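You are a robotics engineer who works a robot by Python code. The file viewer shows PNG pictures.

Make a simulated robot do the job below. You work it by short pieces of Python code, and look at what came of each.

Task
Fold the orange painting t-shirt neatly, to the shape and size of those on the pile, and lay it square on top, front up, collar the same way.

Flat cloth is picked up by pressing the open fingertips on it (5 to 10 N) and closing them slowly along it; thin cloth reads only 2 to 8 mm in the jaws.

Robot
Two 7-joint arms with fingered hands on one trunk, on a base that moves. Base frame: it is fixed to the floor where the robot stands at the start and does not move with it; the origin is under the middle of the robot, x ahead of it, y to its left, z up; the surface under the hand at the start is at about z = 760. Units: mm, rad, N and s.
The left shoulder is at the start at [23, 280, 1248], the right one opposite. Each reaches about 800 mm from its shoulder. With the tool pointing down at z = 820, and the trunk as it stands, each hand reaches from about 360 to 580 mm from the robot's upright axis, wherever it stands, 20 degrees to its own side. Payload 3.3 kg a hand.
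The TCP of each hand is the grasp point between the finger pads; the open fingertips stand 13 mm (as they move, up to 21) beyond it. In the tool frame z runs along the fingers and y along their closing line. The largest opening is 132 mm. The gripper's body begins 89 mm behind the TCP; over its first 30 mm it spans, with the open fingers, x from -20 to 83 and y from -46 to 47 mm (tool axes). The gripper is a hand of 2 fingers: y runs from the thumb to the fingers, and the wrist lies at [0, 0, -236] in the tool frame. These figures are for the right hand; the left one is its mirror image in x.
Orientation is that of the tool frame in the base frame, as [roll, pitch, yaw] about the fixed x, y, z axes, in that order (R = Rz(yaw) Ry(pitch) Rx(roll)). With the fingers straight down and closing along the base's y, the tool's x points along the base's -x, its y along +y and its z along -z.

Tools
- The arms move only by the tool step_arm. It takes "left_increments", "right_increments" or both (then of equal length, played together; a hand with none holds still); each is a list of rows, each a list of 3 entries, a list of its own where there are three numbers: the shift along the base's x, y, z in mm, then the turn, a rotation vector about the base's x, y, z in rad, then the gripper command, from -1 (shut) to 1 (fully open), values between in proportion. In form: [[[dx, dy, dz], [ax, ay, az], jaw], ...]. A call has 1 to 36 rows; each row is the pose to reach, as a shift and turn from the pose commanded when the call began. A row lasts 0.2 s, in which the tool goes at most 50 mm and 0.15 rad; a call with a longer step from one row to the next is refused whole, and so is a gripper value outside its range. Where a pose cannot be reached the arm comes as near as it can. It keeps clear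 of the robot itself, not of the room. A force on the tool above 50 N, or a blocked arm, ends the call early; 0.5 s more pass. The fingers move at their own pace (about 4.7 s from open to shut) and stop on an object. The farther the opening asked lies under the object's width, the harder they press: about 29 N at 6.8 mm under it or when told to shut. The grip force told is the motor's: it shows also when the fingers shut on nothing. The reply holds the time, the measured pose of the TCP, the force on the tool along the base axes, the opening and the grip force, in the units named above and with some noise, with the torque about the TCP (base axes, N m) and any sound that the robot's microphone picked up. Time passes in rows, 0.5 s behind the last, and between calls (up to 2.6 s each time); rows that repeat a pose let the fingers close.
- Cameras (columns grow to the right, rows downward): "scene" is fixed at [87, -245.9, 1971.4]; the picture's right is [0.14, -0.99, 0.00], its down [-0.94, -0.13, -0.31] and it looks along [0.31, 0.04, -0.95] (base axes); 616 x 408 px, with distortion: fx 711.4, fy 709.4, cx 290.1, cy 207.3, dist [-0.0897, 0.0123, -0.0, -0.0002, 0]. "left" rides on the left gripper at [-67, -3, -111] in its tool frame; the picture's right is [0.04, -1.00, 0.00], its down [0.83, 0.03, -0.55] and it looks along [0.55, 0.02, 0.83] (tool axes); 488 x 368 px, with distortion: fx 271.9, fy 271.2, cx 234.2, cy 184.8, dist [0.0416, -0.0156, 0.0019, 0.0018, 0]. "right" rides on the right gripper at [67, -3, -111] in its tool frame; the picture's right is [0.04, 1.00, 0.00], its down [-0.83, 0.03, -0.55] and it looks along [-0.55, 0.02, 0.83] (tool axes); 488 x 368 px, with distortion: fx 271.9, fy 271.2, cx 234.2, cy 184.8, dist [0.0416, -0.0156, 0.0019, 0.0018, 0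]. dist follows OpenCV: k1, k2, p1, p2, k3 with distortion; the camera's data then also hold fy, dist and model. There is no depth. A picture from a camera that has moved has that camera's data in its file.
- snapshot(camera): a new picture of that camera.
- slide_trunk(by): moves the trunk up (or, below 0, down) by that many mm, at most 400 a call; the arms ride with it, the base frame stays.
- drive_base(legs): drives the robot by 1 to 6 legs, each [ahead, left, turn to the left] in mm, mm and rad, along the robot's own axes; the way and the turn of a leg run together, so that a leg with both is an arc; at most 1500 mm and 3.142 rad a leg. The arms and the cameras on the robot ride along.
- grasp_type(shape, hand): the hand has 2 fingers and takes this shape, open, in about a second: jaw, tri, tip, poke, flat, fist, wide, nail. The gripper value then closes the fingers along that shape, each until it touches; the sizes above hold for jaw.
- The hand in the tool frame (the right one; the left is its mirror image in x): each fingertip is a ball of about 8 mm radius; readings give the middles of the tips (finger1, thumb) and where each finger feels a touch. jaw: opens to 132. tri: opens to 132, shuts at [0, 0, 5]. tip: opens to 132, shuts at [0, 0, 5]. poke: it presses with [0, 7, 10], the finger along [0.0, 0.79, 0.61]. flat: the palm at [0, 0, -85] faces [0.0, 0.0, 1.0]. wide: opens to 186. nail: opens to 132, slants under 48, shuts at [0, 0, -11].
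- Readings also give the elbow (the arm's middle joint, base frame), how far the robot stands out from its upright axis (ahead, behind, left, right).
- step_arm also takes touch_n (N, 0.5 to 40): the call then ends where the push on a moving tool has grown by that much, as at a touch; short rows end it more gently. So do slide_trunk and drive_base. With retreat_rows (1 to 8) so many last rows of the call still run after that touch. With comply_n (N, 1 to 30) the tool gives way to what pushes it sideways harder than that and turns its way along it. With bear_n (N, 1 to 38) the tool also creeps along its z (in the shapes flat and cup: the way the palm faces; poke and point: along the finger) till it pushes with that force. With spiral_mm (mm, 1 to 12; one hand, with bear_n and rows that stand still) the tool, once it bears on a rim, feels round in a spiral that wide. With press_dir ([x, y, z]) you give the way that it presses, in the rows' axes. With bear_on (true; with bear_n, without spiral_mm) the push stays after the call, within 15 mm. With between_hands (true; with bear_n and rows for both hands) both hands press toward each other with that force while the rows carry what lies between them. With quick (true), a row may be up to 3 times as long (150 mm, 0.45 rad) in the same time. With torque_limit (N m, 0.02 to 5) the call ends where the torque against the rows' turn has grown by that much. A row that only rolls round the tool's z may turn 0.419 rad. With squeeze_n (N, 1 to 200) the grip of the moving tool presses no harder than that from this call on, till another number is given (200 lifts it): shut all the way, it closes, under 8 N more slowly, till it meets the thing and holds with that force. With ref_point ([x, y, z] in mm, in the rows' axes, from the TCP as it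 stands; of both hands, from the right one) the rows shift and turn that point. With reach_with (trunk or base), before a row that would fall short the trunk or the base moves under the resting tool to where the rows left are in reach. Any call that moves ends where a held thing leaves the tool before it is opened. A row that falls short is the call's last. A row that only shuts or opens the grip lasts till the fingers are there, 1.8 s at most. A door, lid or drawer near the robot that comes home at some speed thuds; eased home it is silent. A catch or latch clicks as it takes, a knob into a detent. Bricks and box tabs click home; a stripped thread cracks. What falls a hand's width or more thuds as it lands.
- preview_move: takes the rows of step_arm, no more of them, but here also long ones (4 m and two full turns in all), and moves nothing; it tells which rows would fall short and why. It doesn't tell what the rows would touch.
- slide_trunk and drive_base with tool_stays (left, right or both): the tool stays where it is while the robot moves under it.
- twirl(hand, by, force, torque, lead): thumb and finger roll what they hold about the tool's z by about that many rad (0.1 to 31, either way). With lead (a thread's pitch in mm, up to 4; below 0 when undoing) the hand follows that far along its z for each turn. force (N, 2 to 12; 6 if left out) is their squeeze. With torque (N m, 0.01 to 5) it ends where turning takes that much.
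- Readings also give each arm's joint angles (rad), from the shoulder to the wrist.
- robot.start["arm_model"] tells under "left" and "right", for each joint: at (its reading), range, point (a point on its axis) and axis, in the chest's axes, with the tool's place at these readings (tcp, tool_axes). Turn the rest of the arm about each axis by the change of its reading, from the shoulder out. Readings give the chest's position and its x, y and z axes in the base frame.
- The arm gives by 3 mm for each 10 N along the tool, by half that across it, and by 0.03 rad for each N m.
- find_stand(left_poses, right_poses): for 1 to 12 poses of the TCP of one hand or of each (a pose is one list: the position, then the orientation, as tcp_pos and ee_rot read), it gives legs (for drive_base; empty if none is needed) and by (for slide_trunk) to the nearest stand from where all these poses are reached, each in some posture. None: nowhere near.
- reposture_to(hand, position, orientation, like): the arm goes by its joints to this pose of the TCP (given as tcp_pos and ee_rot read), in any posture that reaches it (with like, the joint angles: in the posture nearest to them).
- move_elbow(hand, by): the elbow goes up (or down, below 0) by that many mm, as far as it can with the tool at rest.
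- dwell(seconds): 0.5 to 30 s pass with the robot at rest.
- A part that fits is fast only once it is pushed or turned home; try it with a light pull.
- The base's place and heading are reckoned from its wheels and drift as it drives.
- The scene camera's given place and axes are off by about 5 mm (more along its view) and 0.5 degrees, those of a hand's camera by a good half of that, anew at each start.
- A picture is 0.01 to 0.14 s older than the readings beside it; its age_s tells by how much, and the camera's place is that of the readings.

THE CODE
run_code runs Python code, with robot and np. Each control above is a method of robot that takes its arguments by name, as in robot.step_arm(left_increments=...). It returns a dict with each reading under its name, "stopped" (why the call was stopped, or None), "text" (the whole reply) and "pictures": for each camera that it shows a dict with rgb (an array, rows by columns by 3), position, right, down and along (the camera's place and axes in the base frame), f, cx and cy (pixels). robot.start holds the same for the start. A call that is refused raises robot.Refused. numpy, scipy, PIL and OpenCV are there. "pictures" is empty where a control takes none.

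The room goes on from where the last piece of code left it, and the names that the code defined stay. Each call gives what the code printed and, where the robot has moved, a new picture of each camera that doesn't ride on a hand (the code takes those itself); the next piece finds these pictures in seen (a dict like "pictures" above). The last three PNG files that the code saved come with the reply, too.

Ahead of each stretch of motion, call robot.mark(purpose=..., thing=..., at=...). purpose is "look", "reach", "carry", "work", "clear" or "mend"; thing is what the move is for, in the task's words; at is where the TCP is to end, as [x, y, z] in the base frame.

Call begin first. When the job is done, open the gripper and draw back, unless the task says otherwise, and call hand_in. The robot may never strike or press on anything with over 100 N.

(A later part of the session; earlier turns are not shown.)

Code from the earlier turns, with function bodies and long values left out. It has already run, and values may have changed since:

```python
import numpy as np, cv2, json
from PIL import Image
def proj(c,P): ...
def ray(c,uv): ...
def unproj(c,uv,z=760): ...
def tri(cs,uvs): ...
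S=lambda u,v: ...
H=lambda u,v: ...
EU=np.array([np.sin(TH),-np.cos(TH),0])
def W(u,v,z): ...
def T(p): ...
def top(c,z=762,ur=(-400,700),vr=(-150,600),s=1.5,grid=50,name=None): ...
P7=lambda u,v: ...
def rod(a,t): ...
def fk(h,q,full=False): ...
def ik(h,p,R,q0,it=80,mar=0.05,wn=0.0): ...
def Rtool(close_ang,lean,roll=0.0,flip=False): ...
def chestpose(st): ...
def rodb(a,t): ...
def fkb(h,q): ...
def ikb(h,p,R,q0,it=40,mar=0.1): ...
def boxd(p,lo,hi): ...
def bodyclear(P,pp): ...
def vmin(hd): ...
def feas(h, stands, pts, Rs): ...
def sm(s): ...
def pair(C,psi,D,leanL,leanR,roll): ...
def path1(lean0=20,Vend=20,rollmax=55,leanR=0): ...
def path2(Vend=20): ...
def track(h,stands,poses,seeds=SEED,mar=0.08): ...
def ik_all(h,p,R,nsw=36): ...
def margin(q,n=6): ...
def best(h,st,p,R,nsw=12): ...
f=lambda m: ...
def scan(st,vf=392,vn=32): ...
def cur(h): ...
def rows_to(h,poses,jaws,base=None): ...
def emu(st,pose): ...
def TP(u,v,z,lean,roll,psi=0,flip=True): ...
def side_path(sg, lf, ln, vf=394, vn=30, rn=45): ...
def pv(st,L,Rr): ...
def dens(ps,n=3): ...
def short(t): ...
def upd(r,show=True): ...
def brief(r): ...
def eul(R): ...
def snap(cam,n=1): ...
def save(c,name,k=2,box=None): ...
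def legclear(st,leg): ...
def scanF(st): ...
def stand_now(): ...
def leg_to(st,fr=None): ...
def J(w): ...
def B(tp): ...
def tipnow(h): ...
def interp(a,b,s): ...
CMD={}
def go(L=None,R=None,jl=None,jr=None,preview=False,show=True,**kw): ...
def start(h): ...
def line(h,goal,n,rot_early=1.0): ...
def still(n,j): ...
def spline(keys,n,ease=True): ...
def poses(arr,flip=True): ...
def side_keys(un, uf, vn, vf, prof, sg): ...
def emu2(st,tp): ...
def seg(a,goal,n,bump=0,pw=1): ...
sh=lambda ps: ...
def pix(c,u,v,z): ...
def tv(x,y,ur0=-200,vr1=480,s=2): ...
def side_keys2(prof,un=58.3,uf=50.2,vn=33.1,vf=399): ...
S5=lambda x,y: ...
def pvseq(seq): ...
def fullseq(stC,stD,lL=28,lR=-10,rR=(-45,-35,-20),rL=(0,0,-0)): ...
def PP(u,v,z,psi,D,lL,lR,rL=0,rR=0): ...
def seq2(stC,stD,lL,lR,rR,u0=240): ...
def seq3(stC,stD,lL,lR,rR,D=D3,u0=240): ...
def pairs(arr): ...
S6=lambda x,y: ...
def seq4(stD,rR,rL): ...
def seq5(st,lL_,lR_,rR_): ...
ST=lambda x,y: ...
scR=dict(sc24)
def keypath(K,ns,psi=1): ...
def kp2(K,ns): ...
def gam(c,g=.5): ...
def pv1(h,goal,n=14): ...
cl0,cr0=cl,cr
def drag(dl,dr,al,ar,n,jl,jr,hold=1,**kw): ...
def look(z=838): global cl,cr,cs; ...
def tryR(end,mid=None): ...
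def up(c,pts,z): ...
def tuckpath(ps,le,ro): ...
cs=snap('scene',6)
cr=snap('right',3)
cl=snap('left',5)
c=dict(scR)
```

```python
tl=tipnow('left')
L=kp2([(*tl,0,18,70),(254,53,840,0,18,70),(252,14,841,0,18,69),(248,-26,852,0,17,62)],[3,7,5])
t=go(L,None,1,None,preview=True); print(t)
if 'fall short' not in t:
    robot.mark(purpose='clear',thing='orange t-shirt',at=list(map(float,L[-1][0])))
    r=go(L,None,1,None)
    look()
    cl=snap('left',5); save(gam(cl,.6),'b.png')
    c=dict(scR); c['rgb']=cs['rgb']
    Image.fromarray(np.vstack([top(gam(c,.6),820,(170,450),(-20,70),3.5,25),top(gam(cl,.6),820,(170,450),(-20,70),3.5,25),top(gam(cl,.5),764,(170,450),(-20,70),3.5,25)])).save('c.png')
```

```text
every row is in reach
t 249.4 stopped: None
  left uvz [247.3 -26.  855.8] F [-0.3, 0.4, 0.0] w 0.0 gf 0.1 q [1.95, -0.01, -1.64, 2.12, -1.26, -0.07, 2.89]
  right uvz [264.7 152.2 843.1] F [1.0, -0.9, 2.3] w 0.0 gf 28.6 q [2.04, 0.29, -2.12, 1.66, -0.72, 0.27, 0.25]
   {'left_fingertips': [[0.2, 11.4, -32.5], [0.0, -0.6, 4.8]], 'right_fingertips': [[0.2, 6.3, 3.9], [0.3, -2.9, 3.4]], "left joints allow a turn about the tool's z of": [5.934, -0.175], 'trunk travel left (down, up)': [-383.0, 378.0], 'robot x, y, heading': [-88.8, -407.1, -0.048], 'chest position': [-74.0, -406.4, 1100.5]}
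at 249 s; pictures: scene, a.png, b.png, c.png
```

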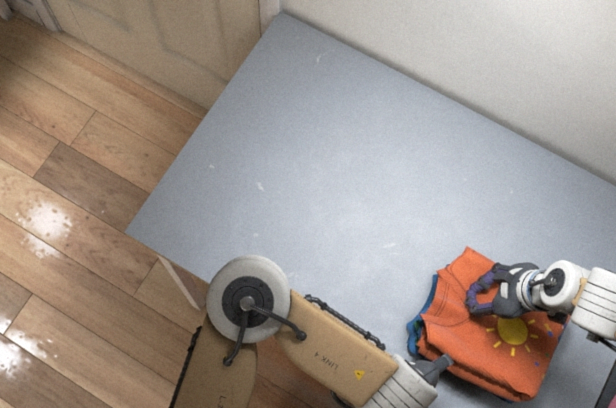

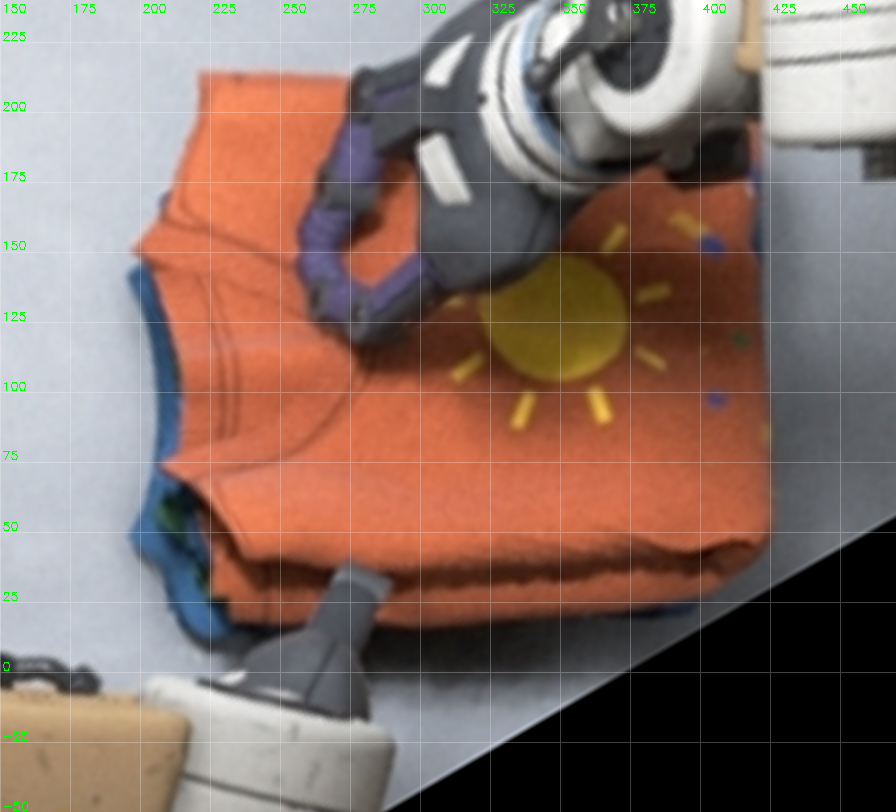

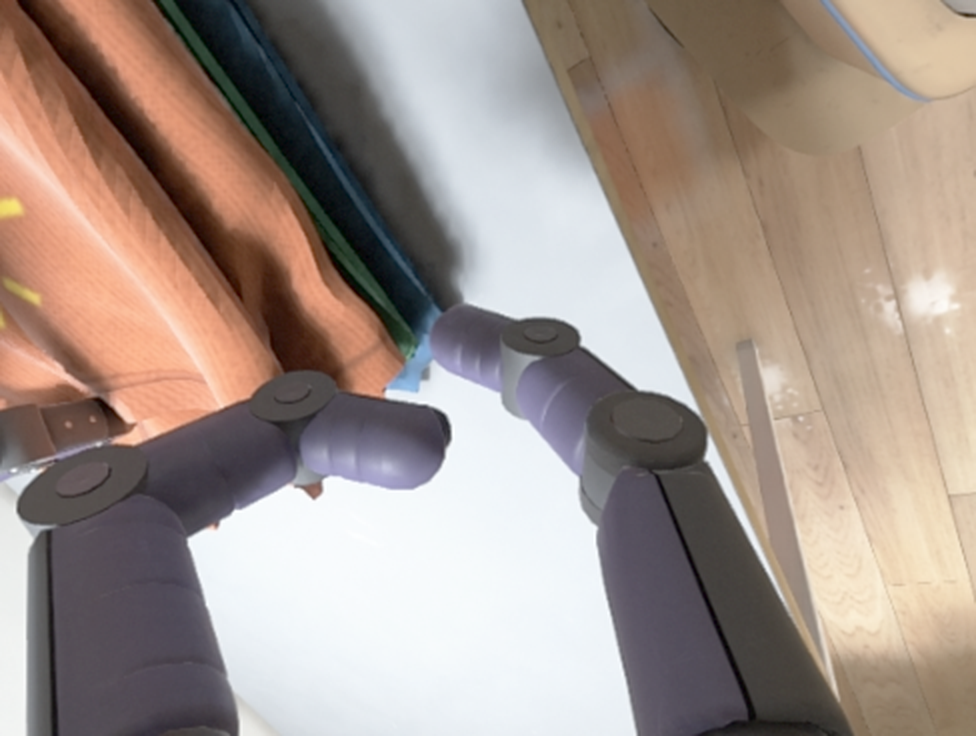

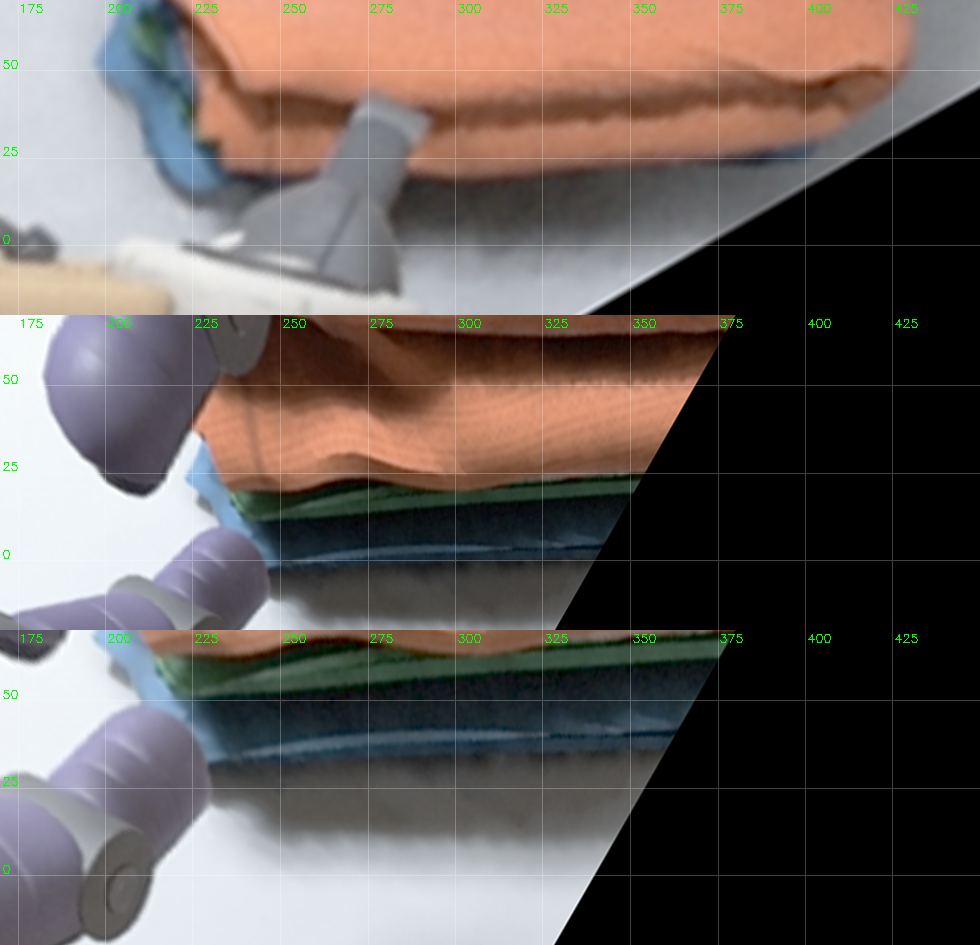

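```python
CMD.clear()
tl=tipnow('left'); tr=tipnow('right')
L=kp2([(*tl,0,17,62),(205,-20,880,10,10,5),(160,40,885,20,3,-55),(150,95,868,28,0,-88)],[9,8,7])
R=kp2([(*tr,-22,0,-90),(266,152,862,-22,0,-90),(380,150,905,-22,0,-90),(468,125,880,-25,0,-90)],[4,10,10])
jr=[-1]*5+[J(80)]*19
t=go(L,R,1,jr,preview=True); print(t)
```

```text
every row is in reach
at 249 s; pictures: scene
```

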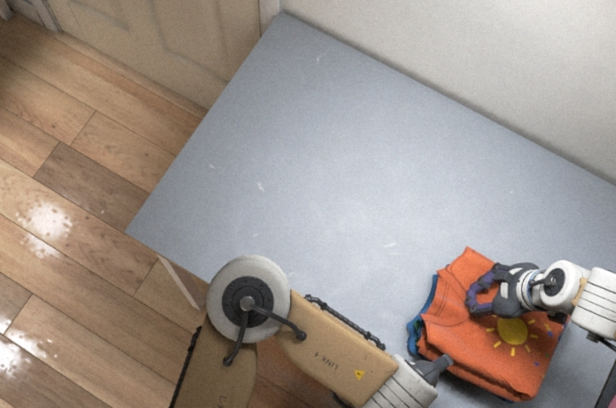

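```python
R=kp2([(*tr,-22,0,-90),(266,152,862,-22,0,-90),(300,165,895,-22,0,-90)],[4,6]); R=R+[R[-1]]*(len(L)-len(R))
t=go(L,R,1,-1,preview=True); print(t)
if 'fall short' not in t:
    robot.mark(purpose='clear',thing='orange t-shirt',at=list(map(float,L[-1][0])))
    r=go(L,R,1,-1)
    look()
    cl=snap('left',5); save(gam(cl,.7),'b.png'); cr=snap('right',3); save(gam(cr,.8),'c.png')
```

```text
every row is in reach
t 254.7 stopped: None
  left uvz [147.5  95.  872.6] F [-0.5, 0.4, -0.1] w 0.0 gf 0.1 q [1.96, 0.23, -2.01, 1.34, -0.84, 0.7, -0.56]
  right uvz [301.7 164.6 898.8] F [0.5, 0.1, 0.6] w 8.1 gf 5.3 q [2.17, 0.42, -2.1, 1.72, -0.79, 0.39, 0.19]
   {'left_fingertips': [[0.2, 11.4, -32.5], [0.0, -0.6, 4.8]], 'right_fingertips': [[-0.3, 2.6, 2.7], [0.0, -7.1, 1.9]], "left joints allow a turn about the tool's z of": [2.793, -3.84], "right joints allow a turn about the tool's z of": [2.967, -3.316], 'trunk travel left (down, up)': [-383.0, 378.0], 'robot x, y, heading': [-88.8, -407.1, -0.048], 'chest position': [-73.2, -406.3, 1101.0]}
at 258 s; pictures: scene, a.png, b.png, c.png
```

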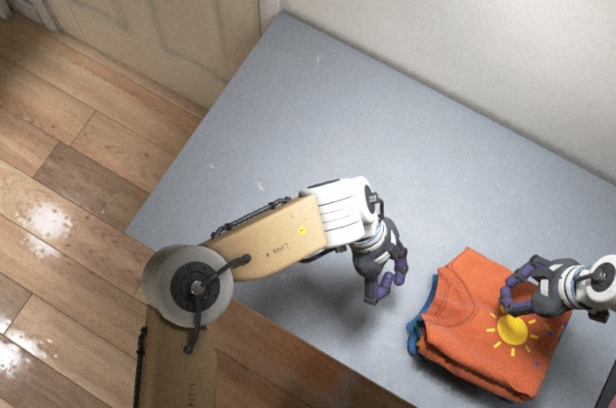

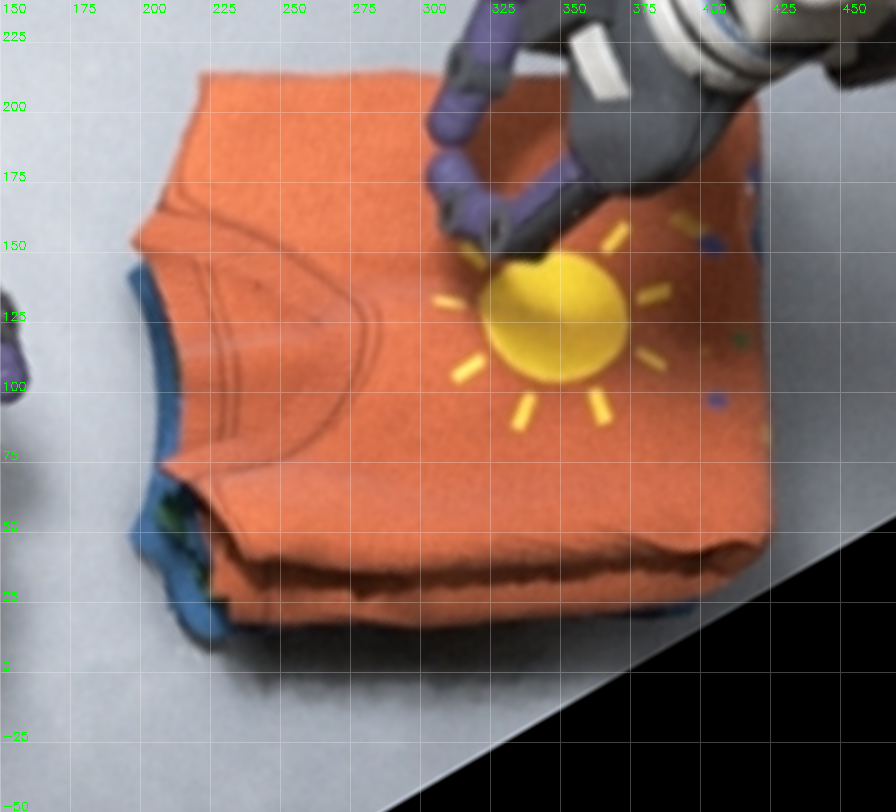

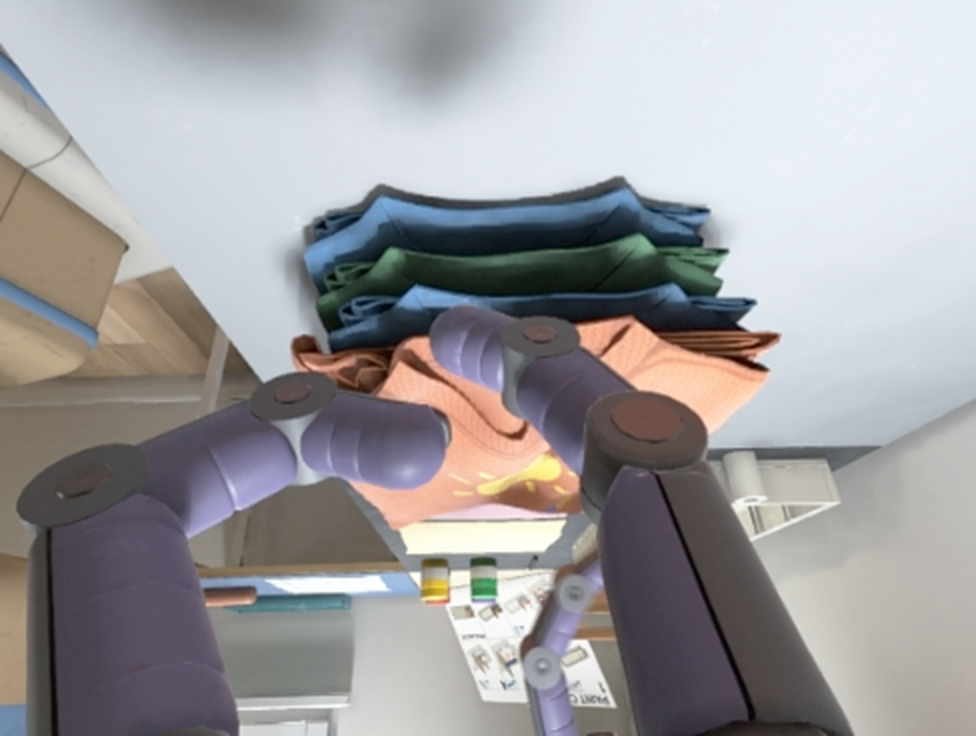

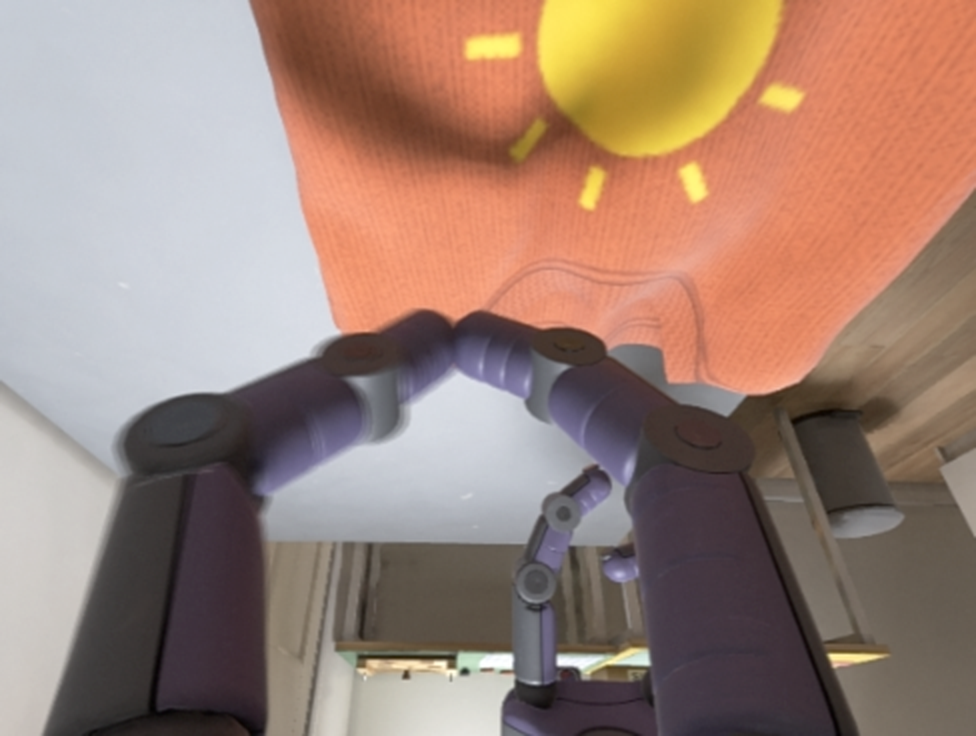

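```python
cl=snap('left',6); save(gam(cl,.7),'b.png',5,(130,75,400,270))
print('cam',T(cl['position']))
for name,pts,z in(('bottom tips',[(385,197),(622,188)],772),('green tips',[(388,247),(638,236)],790),('top tips',[(418,286),(672,284)],808),
                  ('bottom corners',[(313,222),(710,208)],765),('green corners',[(326,272),(728,250)],783),('top corners',[(340,303),(756,299)],801),('orange hem',[(293,340),(779,334)],822),('orange far tip',[(632,318)],830),('orange far shoulder',[(767,370)],836)):
    print(name,up(cl,pts,z).tolist())
print('t167: bottom',up(cl0,[(330,10),(665,0)],772).tolist(),'green',up(cl0,[(330,68),(690,42)],790).tolist())
print('t167 far corners',up(cl0,[(777,55)],765),up(cl0,[(809,89)],783),up(cl0,[(831,123)],801))
```

```text
cam [ 35.8783992   94.18423685 938.4       ]
bottom tips [[196.5, 63.3, 772.0], [194.5, 158.3, 772.0]]
green tips [[205.7, 64.1, 790.0], [202.6, 163.9, 790.0]]
top tips [[208.1, 76.4, 808.0], [210.6, 176.4, 808.0]]
bottom corners [[217.1, 28.3, 765.0], [214.0, 202.3, 765.0]]
green corners [[229.6, 32.9, 783.0], [220.7, 208.5, 783.0]]
top corners [[228.3, 41.0, 801.0], [232.2, 220.9, 801.0]]
orange hem [[223.8, 24.9, 822.0], [227.3, 222.2, 822.0]]
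orange far tip [[200.8, 154.7, 830.0]]
orange far shoulder [[232.1, 215.7, 836.0]]
t167: bottom [[192.7, 56.7, 772.0], [194.7, 154.6, 772.0]] green [[201.5, 57.2, 790.0], [199.5, 158.4, 790.0]]
t167 far corners [[214.3 196.8 765. ]] [[217.4 201.2 783. ]] [[219.2 201.  801. ]]
at 260 s; pictures: b.png
```

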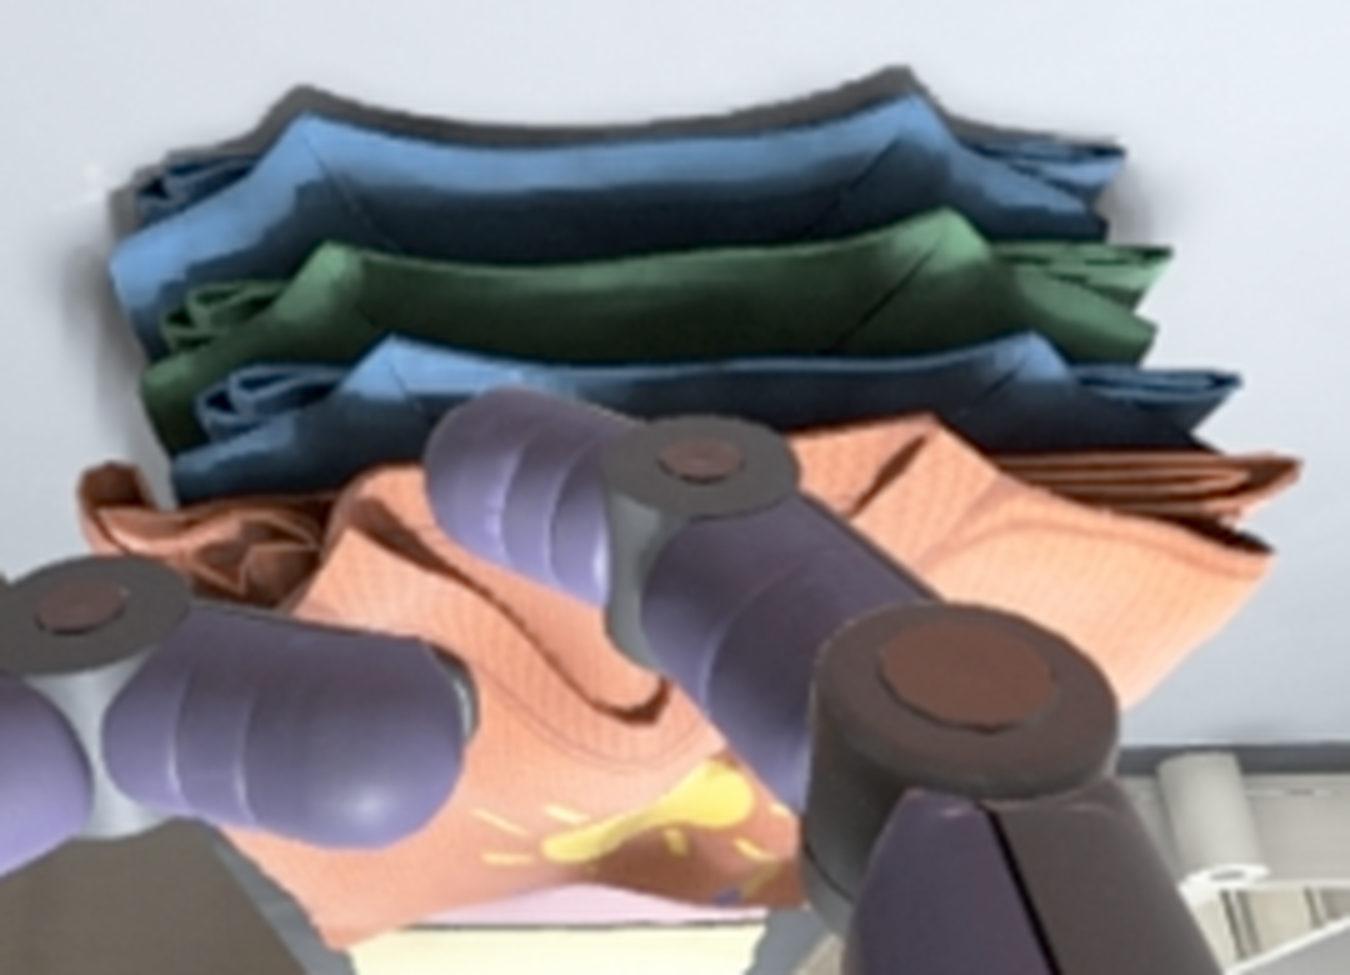

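```python
cs=snap('scene',6); c=dict(scR); c['rgb']=cs['rgb']; cr=snap('right',1)
save(c,'a.png',5,(395,235,590,408))
save(gam(cr,.9),'c.png',2)
def rayu(cam,px,u):
    d=ray(cam,[H(*px)])[0]; o=cam['position']; t=(u-T(o)[0])/(d@EU); return T(o+t*d).round(1)
print('neck inner apex',rayu(cl,(520,439),262),'seam apex',rayu(cl,(505,462),283))
print('near tip',rayu(cl,(410,337),208))
```

```text
neck inner apex [262.  117.6 852.2] seam apex [283.  111.9 855.6]
near tip [208.   73.9 831.6]
at 263 s; pictures: a.png, c.png
```

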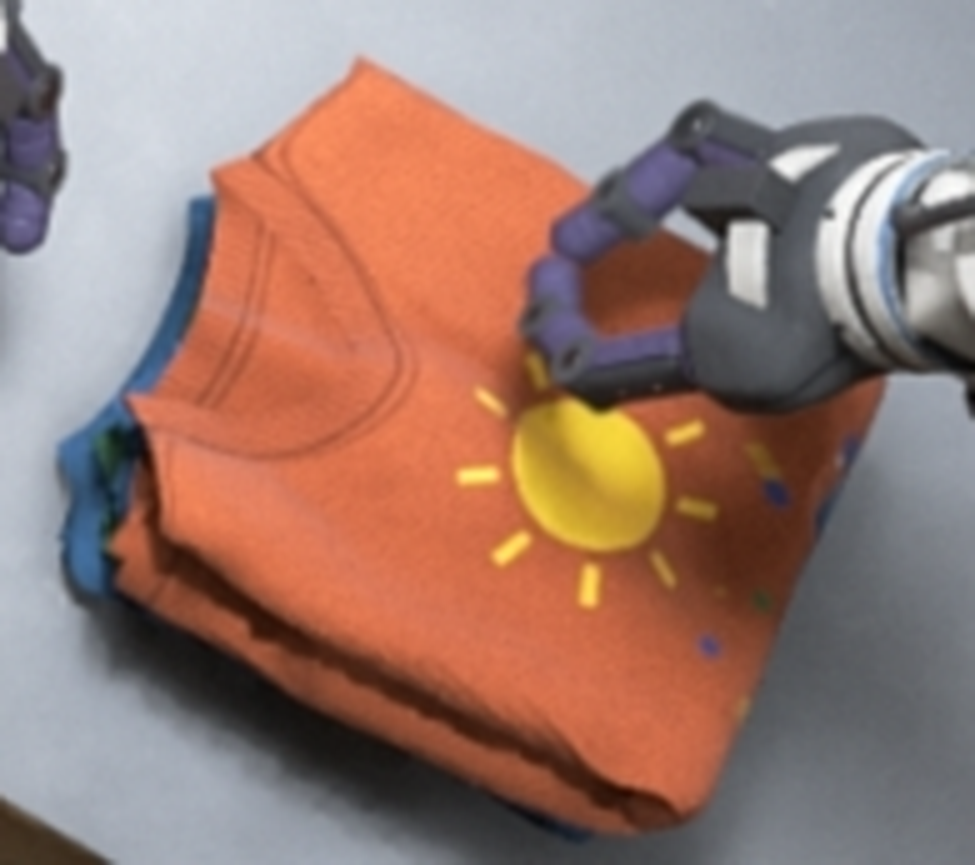

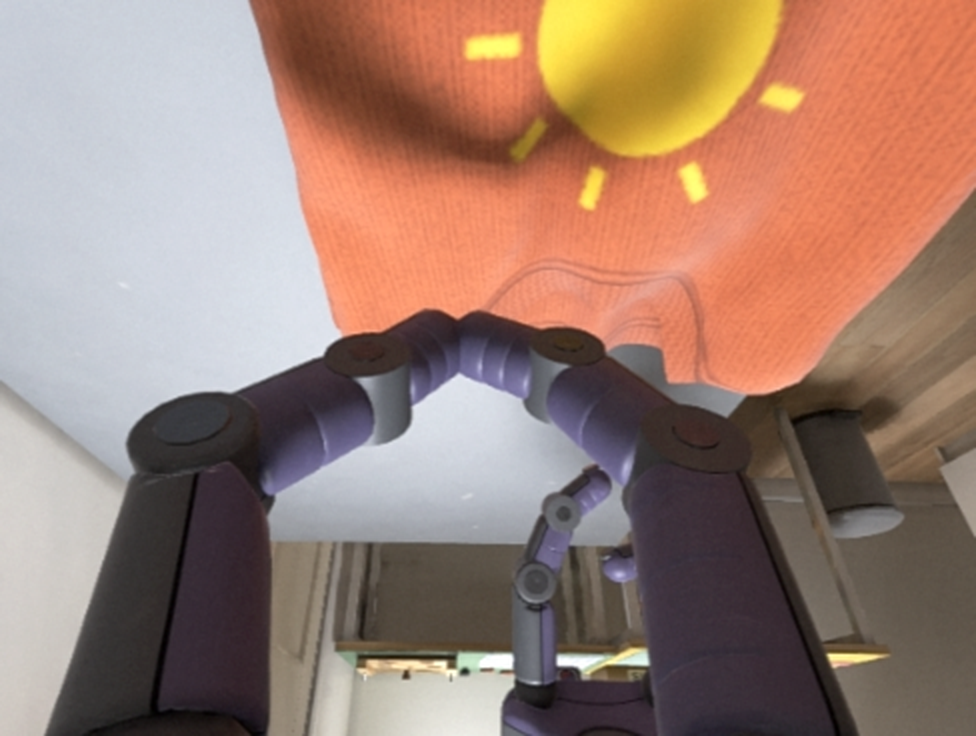

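```python
CMD.clear()
tl=tipnow('left'); tr=tipnow('right')
def plan(psl,ll,rl,lr,rr):
    L=kp2([(*tl,28,0,-88),(190,125,885,(28+ll)/2,rl/2,(psl-88)/2),(238,163,872,ll,rl,psl)],[9,9])
    R=kp2([(*tr,-22,0,-90),(300,225,895,(lr-22)/2,rr/2,-45),(272,256,868,lr,rr,-2),(268,255,835,lr,rr,0)],[7,7,4])
    L2=L+kp2([(238,163,872,ll,rl,psl),(240,165,838,ll,rl,psl)],[4])
    R2=R+kp2([(268,255,835,lr,rr,0),(262,245,808,lr,rr,0),(262,212,808,lr,rr,0)],[2,2])
    return L,R,go(L2,R2,1,-1,preview=True)
for a in[(-60,28,0,-10,-25),(-45,25,0,-10,-25),(-45,30,0,-5,-22),(-30,25,8,-15,-30),(-70,32,-6,-8,-28)]:
    print(a,plan(*a)[2][:400])
```

```text
(-60, 28, 0, -10, -25) every row is in reach
(-45, 25, 0, -10, -25) every row is in reach
(-45, 30, 0, -5, -22) every row is in reach
(-30, 25, 8, -15, -30) every row is in reach
(-70, 32, -6, -8, -28) every row is in reach
at 266 s; pictures: scene
```

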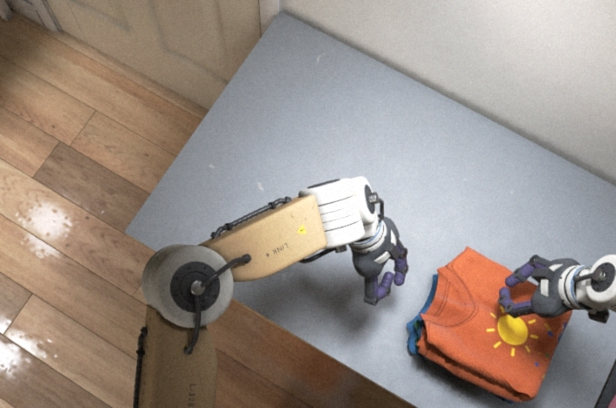

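```python
L,R,t=plan(-60,28,0,-15,-26); print(t)
if 'fall short' not in t:
    robot.mark(purpose='mend',thing='pile',at=list(map(float,R[-1][0])))
    r=go(L,R,1,-1)
    print(tipnow('left'),tipnow('right'))
    look()
    cl=snap('left',3); save(gam(cl,.8),'b.png'); cr=snap('right',3); save(gam(cr,.7),'c.png')
```

```text
every row is in reach
t 272.9 stopped: None
  left uvz [236.7 161.6 876.1] F [-0.4, 0.5, 0.0] w 0.0 gf 0.0 q [1.88, -0.01, -1.84, 1.2, -0.9, 0.37, -0.01]
  right uvz [270.4 255.4 839.4] F [0.5, -0.1, 0.2] w 9.9 gf 3.0 q [1.84, 0.11, -2.46, 0.76, -0.38, 1.08, -1.42]
   {'left_fingertips': [[0.2, 11.4, -32.5], [0.0, -0.6, 4.8]], 'right_fingertips': [[-0.3, 2.6, 2.7], [0.0, -7.7, 1.4]], "left joints allow a turn about the tool's z of": [3.491, -3.491], "right joints allow a turn about the tool's z of": [4.887, -1.745], 'trunk travel left (down, up)': [-383.0, 378.0], 'robot x, y, heading': [-88.8, -407.1, -0.048], 'chest position': [-72.9, -406.6, 1100.8]}
[238.66123057 162.82173076 871.67669443] [268.25564259 254.2090786  835.05666358]
at 276 s; pictures: scene, a.png, b.png, c.png
```

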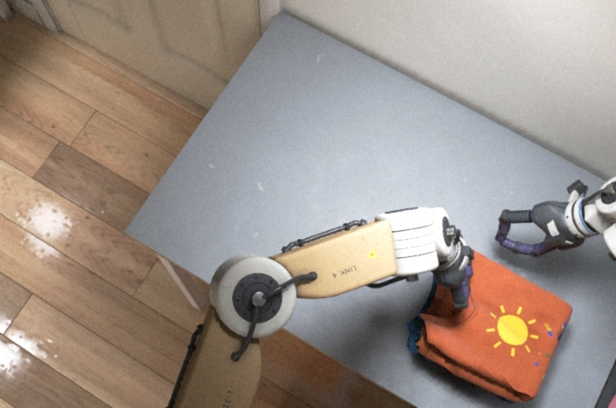

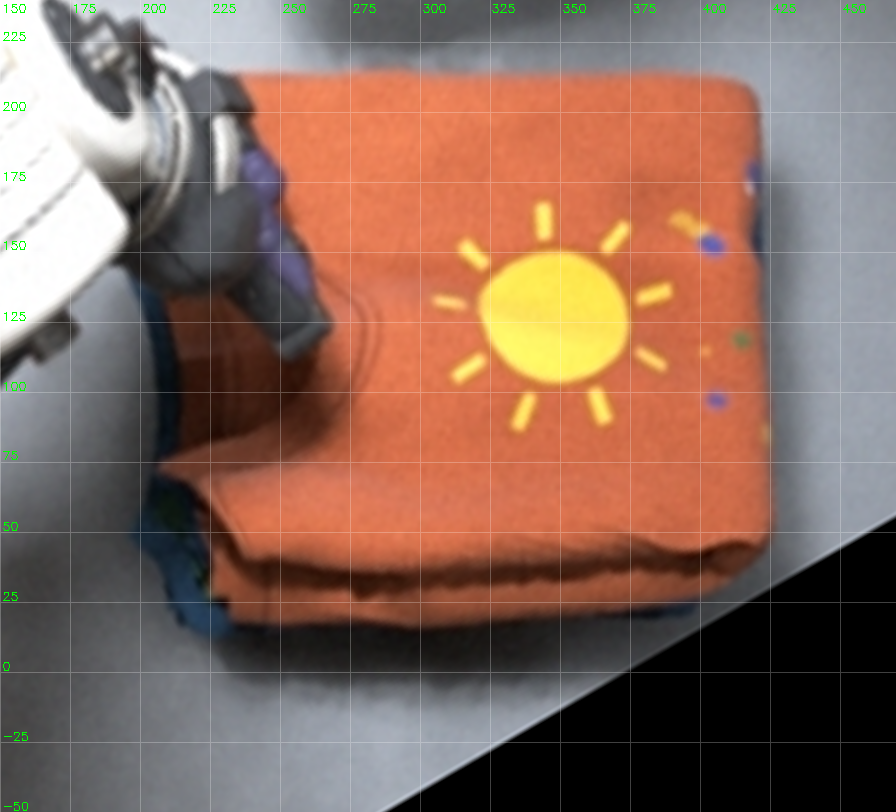

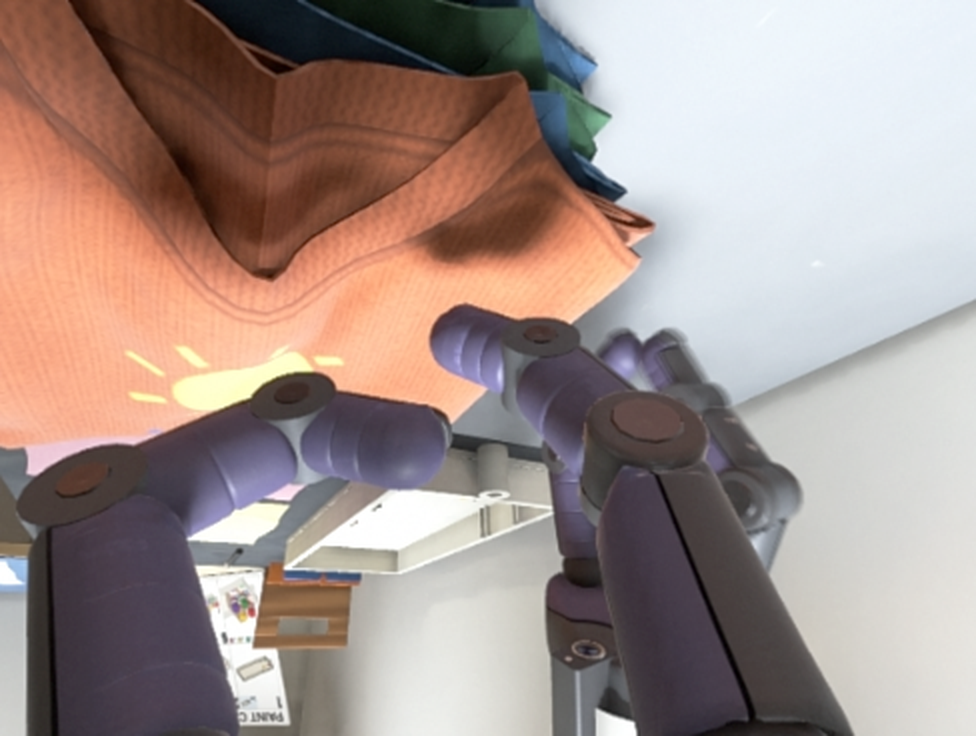

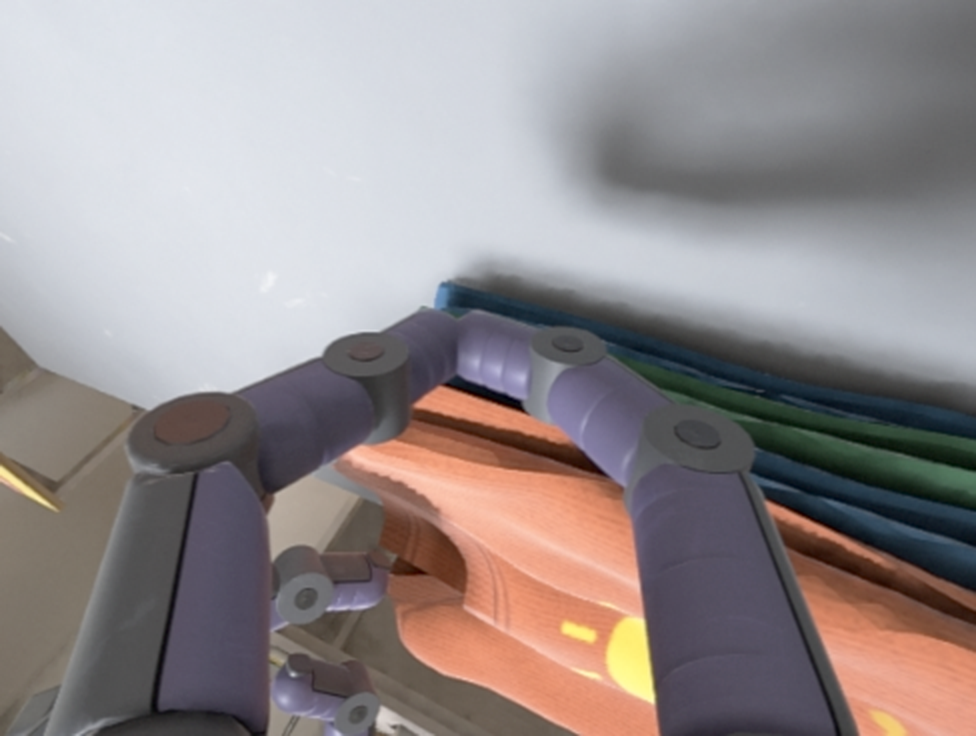

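```python
tl=tipnow('left'); tr=tipnow('right')
L=kp2([(*tl,28,0,-60),(240,168,848,28,0,-60),(240,168,839,28,0,-60)],[4,5])
R=kp2([(*tr,-15,-26,0),(256,248,815,-15,-26,0),(252,238,809,-15,-26,0)],[5,4])
t=go(L,R,1,J(15),preview=True); print(t)
if 'fall short' not in t:
    robot.mark(purpose='mend',thing='pile',at=list(map(float,R[-1][0])))
    r=go(L,R,1,J(15))
    print(tipnow('left'),tipnow('right'))
    look()
    cl=snap('left',3); save(gam(cl,.8),'b.png'); cr=snap('right',3); save(gam(cr,.7),'c.png')
```

```text
every row is in reach
t 280.3 stopped: None
  left uvz [238.4 166.5 843.1] F [-0.3, 0.3, 2.2] w 0.0 gf 0.0 q [1.81, -0.04, -1.87, 1.15, -0.85, 0.34, -0.04]
  right uvz [254.4 238.5 813.2] F [0.5, -0.1, 0.4] w 14.8 gf 0.1 q [1.8, 0.09, -2.39, 0.8, -0.44, 0.98, -1.45]
   {'left_fingertips': [[0.2, 11.4, -32.5], [0.3, -0.7, 3.8]], 'right_fingertips': [[0.1, 15.2, 6.3], [0.1, -16.2, 4.8]], "left joints allow a turn about the tool's z of": [3.491, -3.665], "right joints allow a turn about the tool's z of": [4.887, -1.745], 'trunk travel left (down, up)': [-383.0, 378.0], 'robot x, y, heading': [-88.8, -407.1, -0.048], 'chest position': [-73.1, -406.5, 1101.6]}
[240.4117432  167.67552911 838.6766538 ] [252.15214361 237.3159335  808.86090696]
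at 280 s; pictures: scene, a.png, b.png, c.png
```

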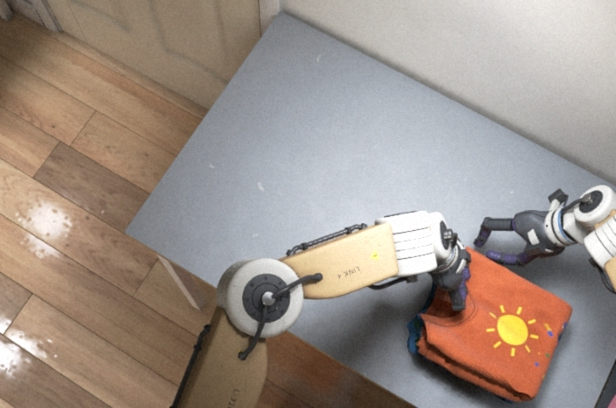

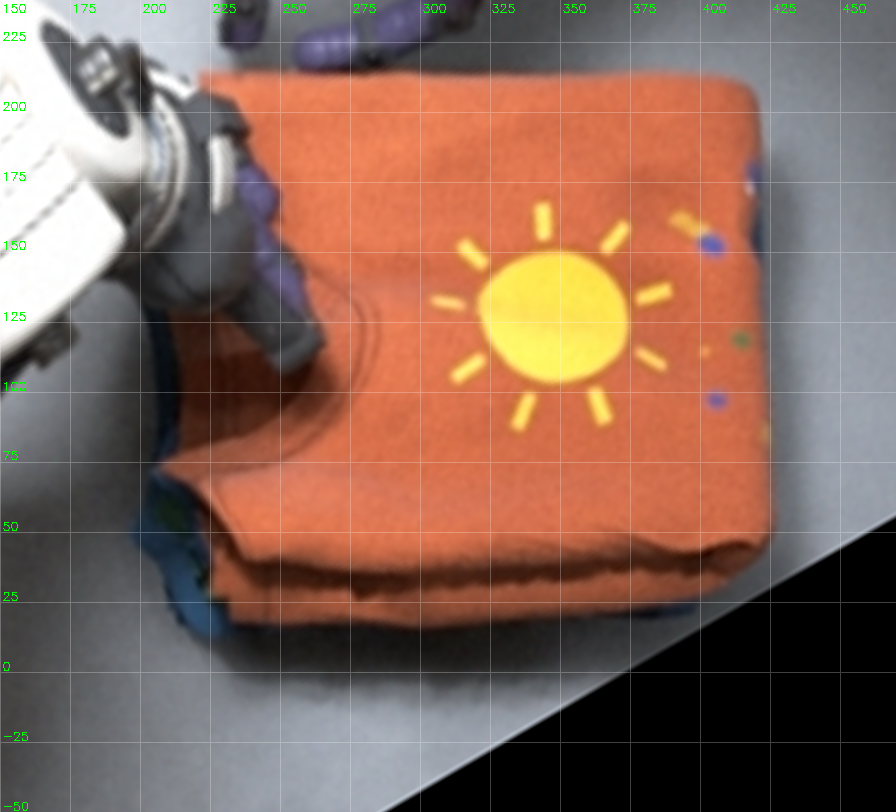

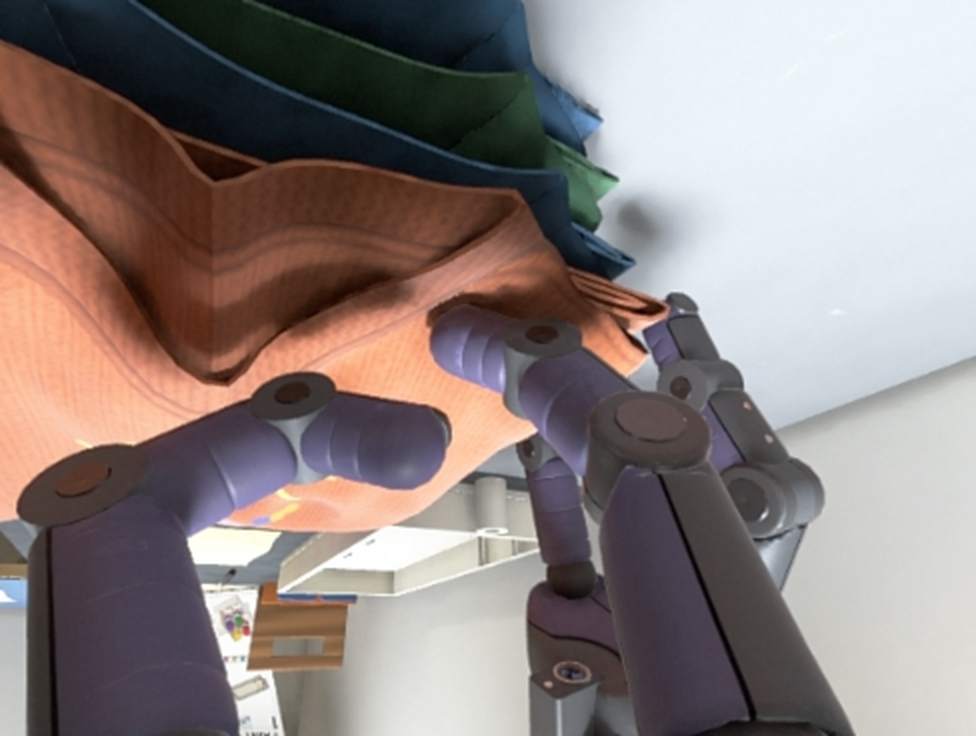

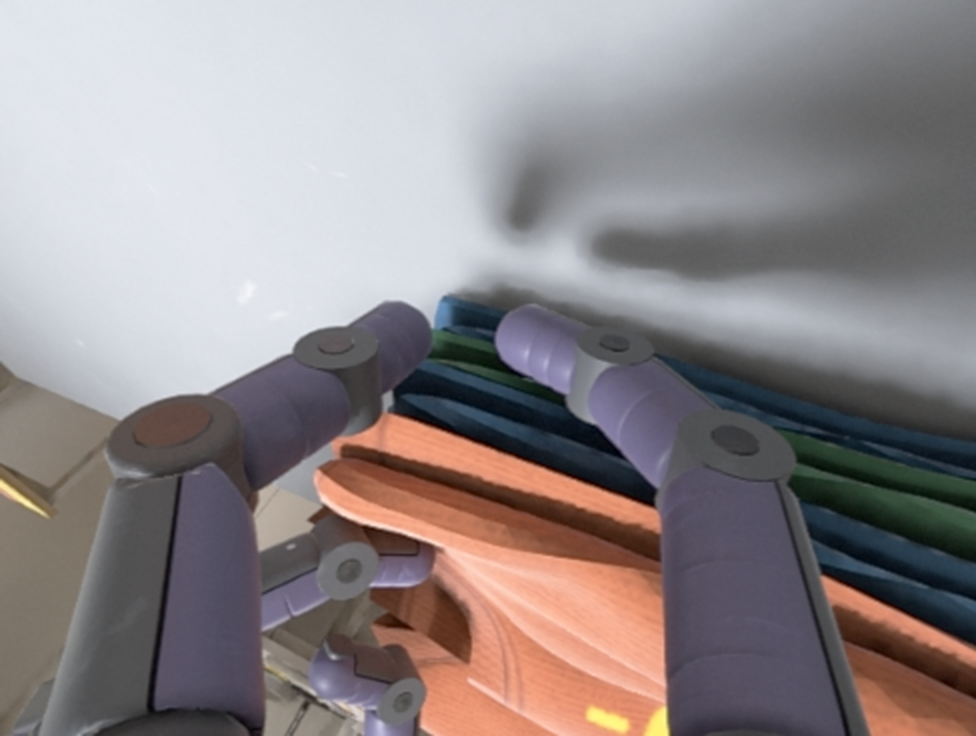

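```python
clP=cl
R=kp2([(252,238,809,-15,-26,0),(252,231,811,-15,-26,0),(251,221,811,-15,-26,0)],[2,6])
robot.mark(purpose='mend',thing='pile',at=list(map(float,R[-1][0])))
r=go(None,R,None,J(15))
print(tipnow('left'),tipnow('right'),r.get('right_touch'))
look()
cl=snap('left',3); save(gam(cl,.8),'b.png'); cr=snap('right',3); save(gam(cr,.7),'c.png')
```

```text
t 282.4 stopped: None
  left uvz [238.1 166.4 843.4] F [-1.5, 1.8, 2.4] w 0.0 gf 0.1 q [1.81, -0.04, -1.87, 1.15, -0.86, 0.34, -0.04]
  right uvz [254.3 221.6 814.9] F [1.9, -2.1, 0.5] w 15.1 gf 8.4 q [1.84, 0.14, -2.35, 0.96, -0.46, 0.89, -1.44]
   {'left_fingertips': [[0.2, 11.4, -32.5], [0.1, -0.1, 5.3]], 'right_fingertips': [[0.0, 12.7, 4.7], [0.2, -12.1, 3.6]], 'right_touch': [[-6.0, 12.7, 4.2], None], "right joints allow a turn about the tool's z of": [5.061, -1.745], 'trunk travel left (down, up)': [-383.0, 378.0], 'robot x, y, heading': [-88.8, -407.1, -0.048], 'chest position': [-72.9, -406.6, 1101.6]}
[240.13301388 167.5628046  838.9766538 ] [252.11503902 220.46382953 810.55666358] [[-6.0, 12.7, 4.2], None]
at 285 s; pictures: scene, a.png, b.png, c.png
```

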